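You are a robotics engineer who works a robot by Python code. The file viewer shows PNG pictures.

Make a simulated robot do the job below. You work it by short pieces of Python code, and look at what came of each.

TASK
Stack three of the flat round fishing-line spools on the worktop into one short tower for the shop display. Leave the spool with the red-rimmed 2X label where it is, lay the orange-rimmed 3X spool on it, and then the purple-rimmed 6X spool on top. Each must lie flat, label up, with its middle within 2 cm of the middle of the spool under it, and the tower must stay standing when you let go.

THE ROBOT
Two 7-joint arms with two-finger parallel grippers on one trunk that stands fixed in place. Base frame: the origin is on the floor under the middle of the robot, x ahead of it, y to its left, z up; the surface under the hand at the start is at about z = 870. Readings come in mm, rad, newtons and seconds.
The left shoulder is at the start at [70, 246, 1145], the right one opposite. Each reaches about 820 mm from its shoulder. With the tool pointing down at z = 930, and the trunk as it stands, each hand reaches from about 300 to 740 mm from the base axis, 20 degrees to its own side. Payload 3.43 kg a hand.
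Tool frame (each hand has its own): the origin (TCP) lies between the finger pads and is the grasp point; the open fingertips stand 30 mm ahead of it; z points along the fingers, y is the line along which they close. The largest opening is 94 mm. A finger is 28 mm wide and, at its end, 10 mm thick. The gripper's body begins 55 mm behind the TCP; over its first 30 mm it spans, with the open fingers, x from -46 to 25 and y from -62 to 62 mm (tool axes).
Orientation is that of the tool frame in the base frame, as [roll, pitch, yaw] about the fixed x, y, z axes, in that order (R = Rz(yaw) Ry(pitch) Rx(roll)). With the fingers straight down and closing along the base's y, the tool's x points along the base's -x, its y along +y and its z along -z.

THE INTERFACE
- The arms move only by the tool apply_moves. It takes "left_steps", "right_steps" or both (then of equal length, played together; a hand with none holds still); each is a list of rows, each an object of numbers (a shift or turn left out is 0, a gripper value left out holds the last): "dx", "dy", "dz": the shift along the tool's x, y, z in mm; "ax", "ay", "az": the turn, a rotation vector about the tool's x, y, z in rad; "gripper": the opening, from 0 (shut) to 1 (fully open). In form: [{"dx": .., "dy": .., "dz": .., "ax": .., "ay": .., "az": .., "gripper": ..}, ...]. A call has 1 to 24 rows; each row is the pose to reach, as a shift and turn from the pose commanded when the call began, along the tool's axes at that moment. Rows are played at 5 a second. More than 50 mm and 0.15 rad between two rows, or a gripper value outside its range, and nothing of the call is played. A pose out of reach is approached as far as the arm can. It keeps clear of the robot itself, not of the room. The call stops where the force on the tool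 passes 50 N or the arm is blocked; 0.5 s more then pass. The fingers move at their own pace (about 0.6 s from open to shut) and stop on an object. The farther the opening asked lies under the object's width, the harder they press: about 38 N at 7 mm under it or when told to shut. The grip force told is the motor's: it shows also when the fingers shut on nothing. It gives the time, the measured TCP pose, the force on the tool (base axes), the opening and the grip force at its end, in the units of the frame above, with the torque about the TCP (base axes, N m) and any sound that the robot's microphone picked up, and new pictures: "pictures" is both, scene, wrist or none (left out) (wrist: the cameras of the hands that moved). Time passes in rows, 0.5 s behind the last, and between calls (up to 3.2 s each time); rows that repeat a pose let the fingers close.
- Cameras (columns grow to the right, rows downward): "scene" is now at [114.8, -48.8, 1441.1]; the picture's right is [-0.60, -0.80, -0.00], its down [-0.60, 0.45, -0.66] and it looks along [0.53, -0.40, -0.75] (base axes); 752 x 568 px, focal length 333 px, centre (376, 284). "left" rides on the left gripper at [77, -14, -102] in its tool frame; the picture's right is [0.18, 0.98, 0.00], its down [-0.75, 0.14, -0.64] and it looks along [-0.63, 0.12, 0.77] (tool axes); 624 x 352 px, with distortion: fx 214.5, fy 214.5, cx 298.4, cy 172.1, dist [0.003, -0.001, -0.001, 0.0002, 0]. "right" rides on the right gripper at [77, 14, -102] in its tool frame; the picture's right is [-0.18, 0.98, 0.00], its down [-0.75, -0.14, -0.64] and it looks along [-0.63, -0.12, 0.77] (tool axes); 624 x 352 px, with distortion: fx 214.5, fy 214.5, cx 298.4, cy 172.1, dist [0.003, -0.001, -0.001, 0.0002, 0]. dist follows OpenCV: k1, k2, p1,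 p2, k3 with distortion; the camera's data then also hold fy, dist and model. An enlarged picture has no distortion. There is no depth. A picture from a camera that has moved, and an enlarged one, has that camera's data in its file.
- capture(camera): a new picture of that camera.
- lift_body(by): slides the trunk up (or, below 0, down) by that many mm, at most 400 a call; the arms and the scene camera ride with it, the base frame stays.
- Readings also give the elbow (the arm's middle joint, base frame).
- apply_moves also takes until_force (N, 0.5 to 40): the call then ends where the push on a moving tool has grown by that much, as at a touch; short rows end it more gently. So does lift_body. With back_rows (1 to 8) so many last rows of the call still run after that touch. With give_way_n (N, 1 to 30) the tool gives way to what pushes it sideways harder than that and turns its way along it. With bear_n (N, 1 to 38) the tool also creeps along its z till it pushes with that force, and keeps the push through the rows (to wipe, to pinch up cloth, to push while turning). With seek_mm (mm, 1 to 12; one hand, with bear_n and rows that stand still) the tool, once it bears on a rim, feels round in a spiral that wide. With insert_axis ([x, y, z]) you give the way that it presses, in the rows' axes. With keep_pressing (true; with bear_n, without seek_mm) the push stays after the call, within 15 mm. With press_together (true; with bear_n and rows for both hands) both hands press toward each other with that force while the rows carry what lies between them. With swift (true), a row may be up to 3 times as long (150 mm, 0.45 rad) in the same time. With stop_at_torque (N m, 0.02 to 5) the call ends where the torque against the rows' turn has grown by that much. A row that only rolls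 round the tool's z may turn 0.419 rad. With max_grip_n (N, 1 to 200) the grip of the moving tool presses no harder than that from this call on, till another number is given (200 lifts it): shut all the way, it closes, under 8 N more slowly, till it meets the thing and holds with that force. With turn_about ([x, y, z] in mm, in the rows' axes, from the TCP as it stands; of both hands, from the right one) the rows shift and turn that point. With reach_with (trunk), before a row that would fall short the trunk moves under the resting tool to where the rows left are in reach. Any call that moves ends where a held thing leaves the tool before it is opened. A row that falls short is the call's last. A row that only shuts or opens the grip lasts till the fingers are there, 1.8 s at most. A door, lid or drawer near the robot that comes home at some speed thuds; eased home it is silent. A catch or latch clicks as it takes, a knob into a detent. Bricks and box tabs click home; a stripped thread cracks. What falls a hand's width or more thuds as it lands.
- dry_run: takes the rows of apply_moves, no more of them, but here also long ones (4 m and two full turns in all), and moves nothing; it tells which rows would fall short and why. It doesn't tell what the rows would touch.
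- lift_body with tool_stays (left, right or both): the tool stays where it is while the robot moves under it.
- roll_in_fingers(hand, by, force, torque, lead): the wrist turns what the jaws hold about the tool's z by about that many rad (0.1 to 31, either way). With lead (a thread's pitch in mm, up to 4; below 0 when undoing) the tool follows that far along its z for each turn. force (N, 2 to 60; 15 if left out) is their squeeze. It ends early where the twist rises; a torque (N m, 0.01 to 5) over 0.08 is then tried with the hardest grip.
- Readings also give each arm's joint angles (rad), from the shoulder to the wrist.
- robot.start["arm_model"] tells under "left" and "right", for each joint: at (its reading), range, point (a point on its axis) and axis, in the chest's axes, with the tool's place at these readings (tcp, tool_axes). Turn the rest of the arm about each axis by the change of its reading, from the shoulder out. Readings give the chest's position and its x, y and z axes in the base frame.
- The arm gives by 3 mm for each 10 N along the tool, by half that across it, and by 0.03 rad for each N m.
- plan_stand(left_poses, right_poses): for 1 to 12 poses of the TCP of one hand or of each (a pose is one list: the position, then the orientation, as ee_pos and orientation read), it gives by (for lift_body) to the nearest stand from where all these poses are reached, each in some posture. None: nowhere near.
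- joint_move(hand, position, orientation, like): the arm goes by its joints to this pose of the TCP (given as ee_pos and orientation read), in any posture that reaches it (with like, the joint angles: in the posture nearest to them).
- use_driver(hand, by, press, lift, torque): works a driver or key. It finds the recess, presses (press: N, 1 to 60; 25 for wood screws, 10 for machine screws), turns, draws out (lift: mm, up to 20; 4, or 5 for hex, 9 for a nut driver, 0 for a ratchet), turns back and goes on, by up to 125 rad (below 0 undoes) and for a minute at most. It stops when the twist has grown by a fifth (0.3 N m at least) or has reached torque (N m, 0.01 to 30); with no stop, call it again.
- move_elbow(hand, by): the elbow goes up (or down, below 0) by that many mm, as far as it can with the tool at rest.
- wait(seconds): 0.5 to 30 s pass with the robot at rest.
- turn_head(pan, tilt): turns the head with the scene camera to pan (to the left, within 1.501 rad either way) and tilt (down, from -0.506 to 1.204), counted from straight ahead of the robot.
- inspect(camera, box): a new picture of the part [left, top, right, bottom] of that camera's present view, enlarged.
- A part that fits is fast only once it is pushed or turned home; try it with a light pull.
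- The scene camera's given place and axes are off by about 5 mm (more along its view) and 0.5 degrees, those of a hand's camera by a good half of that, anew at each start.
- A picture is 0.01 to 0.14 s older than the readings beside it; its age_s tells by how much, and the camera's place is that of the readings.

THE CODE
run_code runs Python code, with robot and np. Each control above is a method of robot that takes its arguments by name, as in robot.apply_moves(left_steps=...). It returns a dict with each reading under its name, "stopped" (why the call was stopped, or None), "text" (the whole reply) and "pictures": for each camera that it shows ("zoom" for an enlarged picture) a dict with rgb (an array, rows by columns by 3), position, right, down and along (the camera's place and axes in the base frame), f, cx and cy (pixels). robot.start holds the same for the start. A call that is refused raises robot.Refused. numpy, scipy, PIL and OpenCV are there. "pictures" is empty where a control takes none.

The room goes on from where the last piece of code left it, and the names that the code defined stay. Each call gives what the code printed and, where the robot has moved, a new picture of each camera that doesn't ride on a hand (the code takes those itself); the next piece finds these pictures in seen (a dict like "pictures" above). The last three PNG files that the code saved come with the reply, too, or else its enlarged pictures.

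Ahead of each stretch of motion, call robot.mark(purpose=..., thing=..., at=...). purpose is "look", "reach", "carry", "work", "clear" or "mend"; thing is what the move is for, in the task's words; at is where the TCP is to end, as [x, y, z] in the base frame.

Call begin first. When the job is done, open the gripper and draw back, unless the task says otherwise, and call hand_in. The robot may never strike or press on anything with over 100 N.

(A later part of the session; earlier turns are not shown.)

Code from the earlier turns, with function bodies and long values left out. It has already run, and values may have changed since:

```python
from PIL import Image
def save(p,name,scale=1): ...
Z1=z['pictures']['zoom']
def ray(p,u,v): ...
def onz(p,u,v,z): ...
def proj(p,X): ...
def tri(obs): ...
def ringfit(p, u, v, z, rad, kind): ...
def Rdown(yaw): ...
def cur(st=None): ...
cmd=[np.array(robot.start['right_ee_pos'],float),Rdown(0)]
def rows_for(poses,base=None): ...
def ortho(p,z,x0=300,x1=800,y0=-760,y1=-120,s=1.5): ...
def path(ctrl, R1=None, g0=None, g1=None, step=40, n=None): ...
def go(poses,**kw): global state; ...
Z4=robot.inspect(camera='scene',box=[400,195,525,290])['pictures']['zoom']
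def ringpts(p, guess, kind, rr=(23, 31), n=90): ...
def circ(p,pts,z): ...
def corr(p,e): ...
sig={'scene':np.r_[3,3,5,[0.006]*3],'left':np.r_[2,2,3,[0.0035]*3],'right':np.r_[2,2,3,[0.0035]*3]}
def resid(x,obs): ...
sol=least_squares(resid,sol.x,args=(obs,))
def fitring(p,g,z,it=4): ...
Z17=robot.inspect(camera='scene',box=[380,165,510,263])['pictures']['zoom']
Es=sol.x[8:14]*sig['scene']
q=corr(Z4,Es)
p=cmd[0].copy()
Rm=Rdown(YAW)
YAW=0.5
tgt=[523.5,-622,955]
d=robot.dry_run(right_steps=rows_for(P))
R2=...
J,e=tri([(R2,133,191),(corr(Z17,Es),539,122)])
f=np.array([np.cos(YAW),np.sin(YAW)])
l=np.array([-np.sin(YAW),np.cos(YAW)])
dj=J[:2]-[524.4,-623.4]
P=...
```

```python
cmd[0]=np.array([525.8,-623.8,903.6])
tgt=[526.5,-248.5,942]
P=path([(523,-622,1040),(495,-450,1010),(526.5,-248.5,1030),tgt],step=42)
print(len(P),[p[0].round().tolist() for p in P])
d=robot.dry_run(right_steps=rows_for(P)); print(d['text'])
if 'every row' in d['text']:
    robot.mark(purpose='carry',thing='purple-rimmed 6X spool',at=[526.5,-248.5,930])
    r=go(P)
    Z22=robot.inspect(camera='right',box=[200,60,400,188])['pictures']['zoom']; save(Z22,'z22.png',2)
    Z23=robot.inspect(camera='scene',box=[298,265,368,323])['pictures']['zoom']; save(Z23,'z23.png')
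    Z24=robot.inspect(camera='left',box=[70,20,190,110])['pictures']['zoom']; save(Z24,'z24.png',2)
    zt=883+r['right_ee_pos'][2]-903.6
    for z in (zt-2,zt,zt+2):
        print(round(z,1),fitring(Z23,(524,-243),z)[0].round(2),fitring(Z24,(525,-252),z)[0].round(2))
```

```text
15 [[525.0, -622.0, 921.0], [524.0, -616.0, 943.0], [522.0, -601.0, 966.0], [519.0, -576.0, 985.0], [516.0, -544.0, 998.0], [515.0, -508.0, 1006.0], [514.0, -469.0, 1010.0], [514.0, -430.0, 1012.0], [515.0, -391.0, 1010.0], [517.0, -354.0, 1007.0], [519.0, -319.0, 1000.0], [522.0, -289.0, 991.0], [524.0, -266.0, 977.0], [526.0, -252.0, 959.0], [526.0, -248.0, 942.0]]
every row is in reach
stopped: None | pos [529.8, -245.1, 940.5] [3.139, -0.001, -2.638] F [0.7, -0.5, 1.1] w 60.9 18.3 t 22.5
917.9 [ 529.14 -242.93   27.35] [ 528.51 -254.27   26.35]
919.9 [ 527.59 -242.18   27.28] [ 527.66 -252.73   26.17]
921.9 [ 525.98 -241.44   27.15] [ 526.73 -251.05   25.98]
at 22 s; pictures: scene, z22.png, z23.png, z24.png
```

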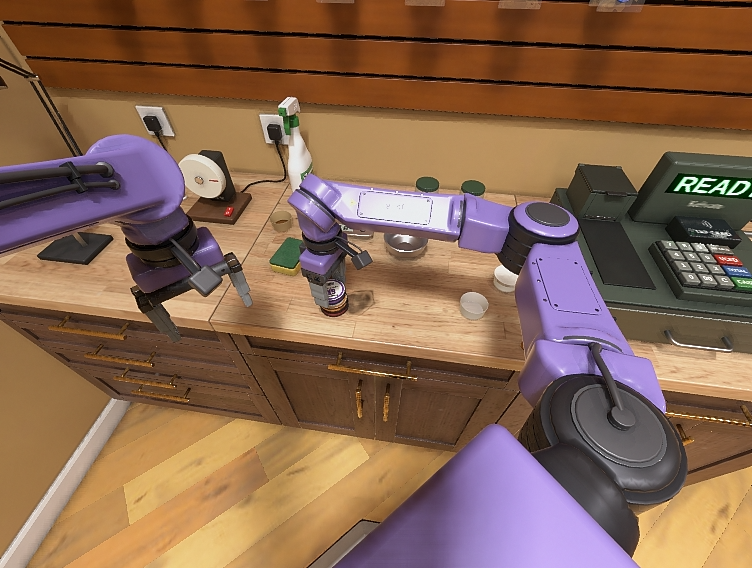

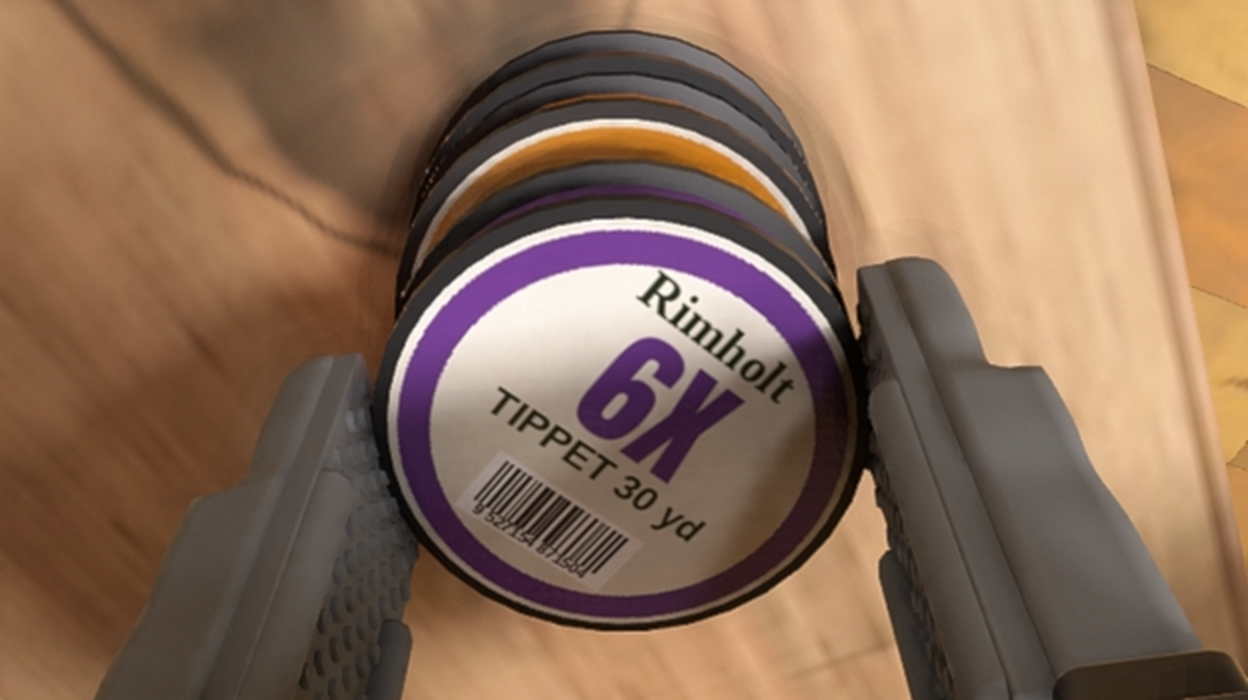

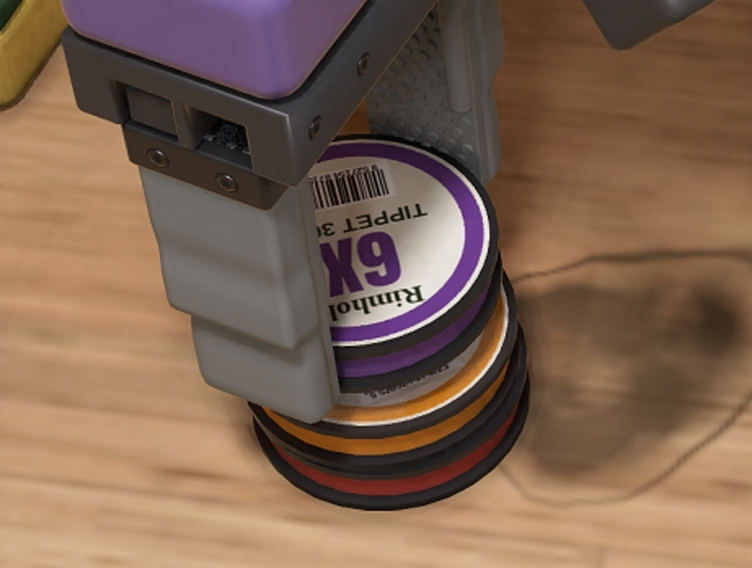

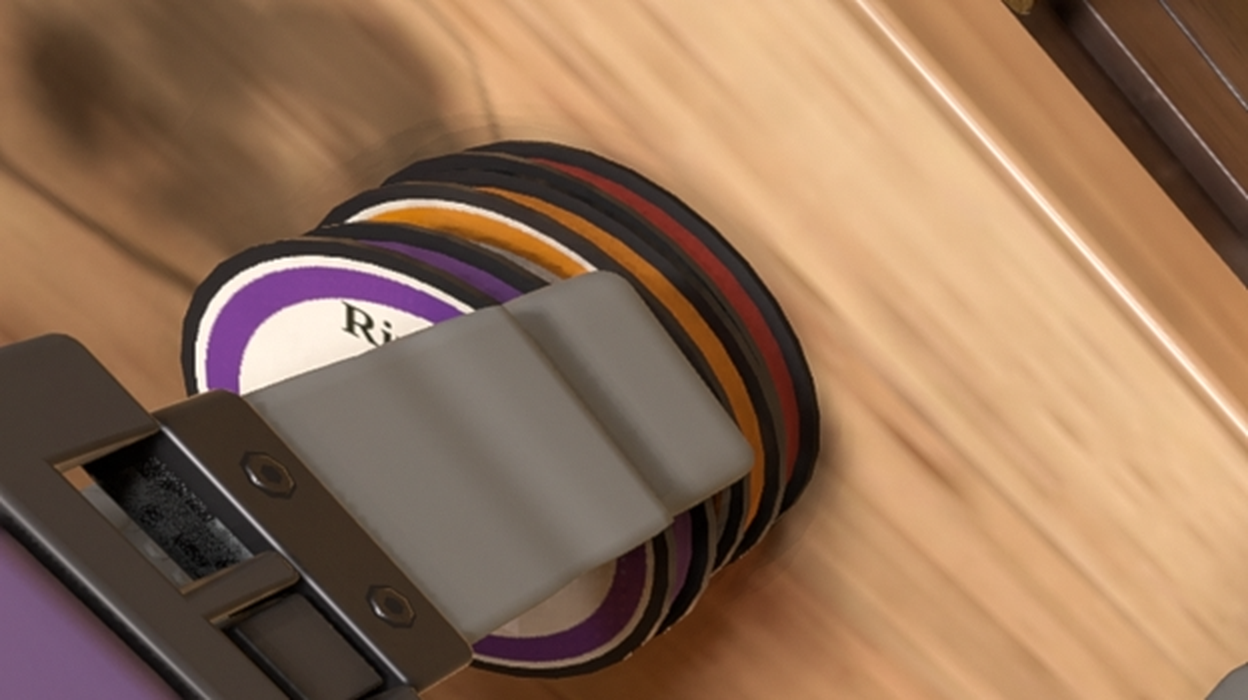

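```python
robot.mark(purpose='carry',thing='purple-rimmed 6X spool',at=[526,-247,929])
x,y,z0=cmd[0][0]-3.2,cmd[0][1]-0.8,cmd[0][2]
r=go([((x,y,z0-d),cmd[1],None) for d in (3,6.5,9,10.5,12,13.5,15,16.5)],until_force=2.5)
Z25=robot.inspect(camera='scene',box=[298,265,368,323])['pictures']['zoom']; save(Z25,'z25.png')
Z26=robot.inspect(camera='left',box=[70,20,190,110])['pictures']['zoom']; save(Z26,'z26.png',2)
print(fitring(Z25,(524,-243),909)[0])
```

```text
stopped: stopped in row 7 (right hand): the force on the tool changed by as much as was asked; the commanded pose now lies on the row's line, as far along as the tool got | pos [523.4, -247.7, 929.1] [3.139, 0.0, -2.638] F [0.3, 0.3, 0.3] w 60.9 18.3 t 24.4
[ 520.17142458 -243.51950307   27.13625156]
at 24 s; pictures: scene, z25.png, z26.png
```

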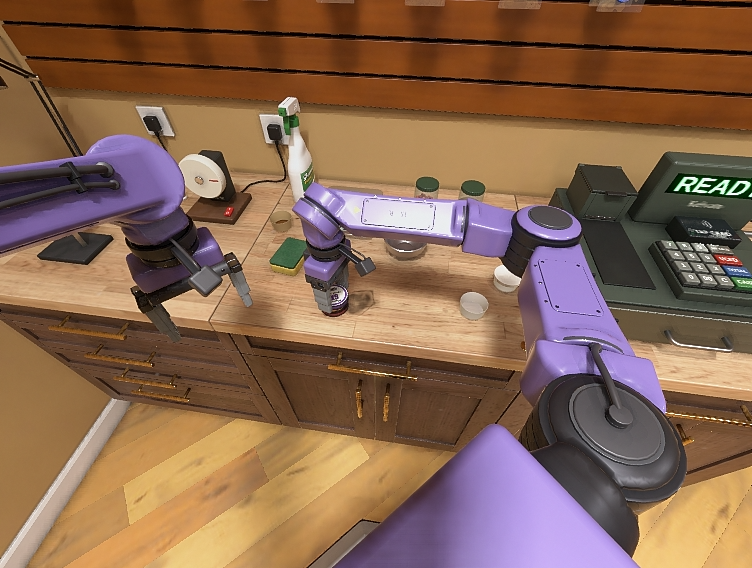

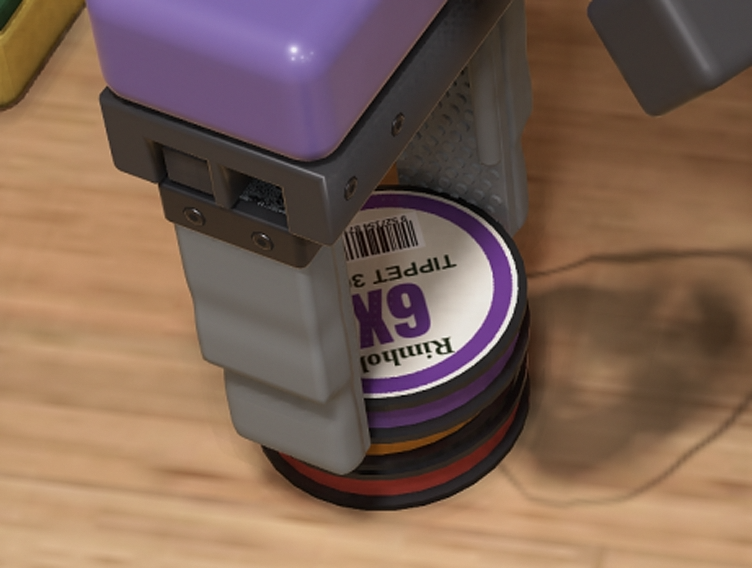

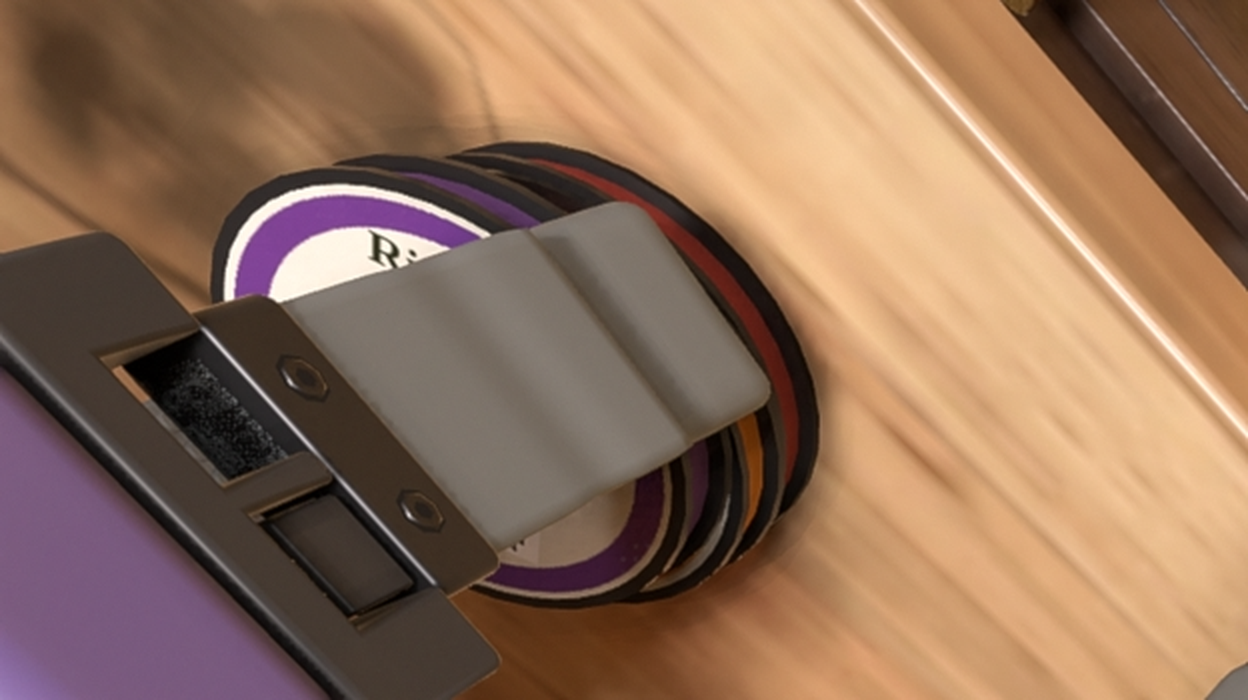

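```python
p=cmd[0].copy(); Rm=cmd[1]
end=[490,-340,1060]
P0=[(p,Rm,0.9),(p,Rm,0.9)]
P=P0+path([p+[0,0,70],p+[0,0,110],end],g0=0.9,g1=1.0,step=38)
print([q_[0].round().tolist() for q_ in P])
d=robot.dry_run(right_steps=rows_for(P)); print(d['text'])
if 'every row' in d['text']:
    robot.mark(purpose='clear',thing='purple-rimmed 6X spool',at=end)
    r=go(P)
    Z27=robot.inspect(camera='scene',box=[298,265,368,323])['pictures']['zoom']; save(Z27,'z27.png')
    Z28=robot.inspect(camera='left',box=[70,20,190,110])['pictures']['zoom']; save(Z28,'z28.png',2)
    Z29=robot.inspect(camera='scene',box=[260,170,560,370])['pictures']['zoom']; save(Z29,'z29.png')
    print(fitring(Z27,(521,-243),909)[0],fitring(Z28,(522,-252),909)[0])
```

```text
[[523.0, -248.0, 929.0], [523.0, -248.0, 929.0], [523.0, -248.0, 947.0], [523.0, -249.0, 973.0], [521.0, -255.0, 1004.0], [514.0, -274.0, 1032.0], [504.0, -300.0, 1048.0], [496.0, -324.0, 1056.0], [490.0, -340.0, 1060.0]]
every row is in reach
stopped: None | pos [487.9, -341.7, 1058.6] [3.14, 0.004, -2.639] F [1.1, 0.3, 0.3] w 91.4 0.0 t 26.9
[ 520.45008991 -243.45122408   27.36738707] [ 522.74517366 -252.89862305   27.97810803]
at 27 s; pictures: scene, z27.png, z28.png, z29.png
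```

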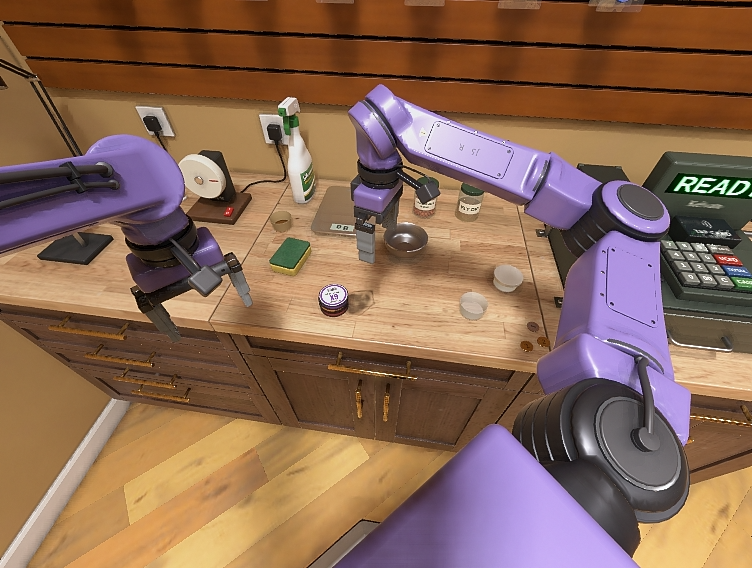

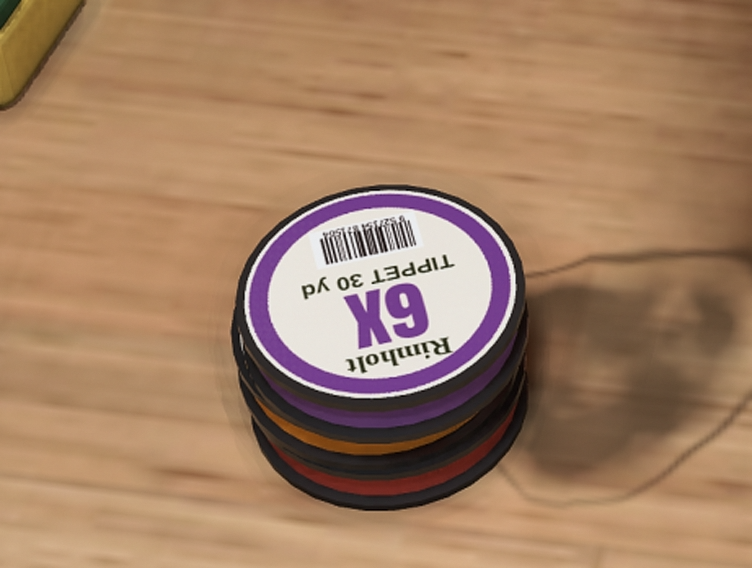

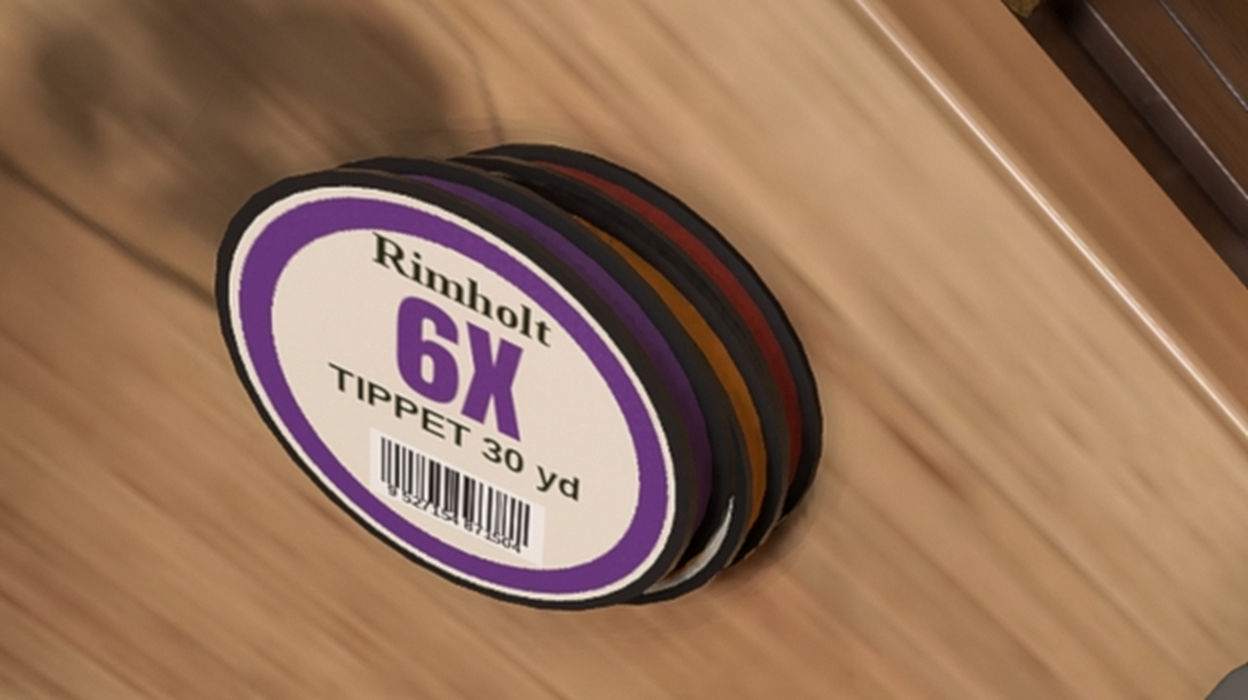

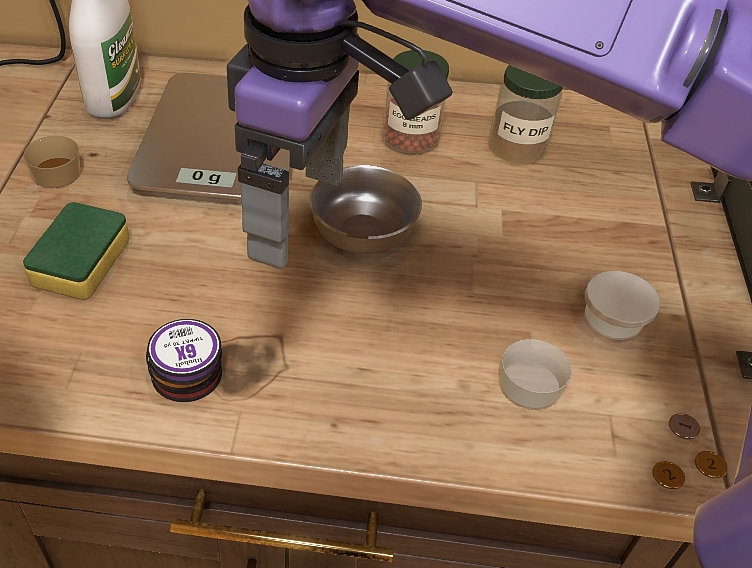

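Request:
hand_in()

```text
Handed in.
```

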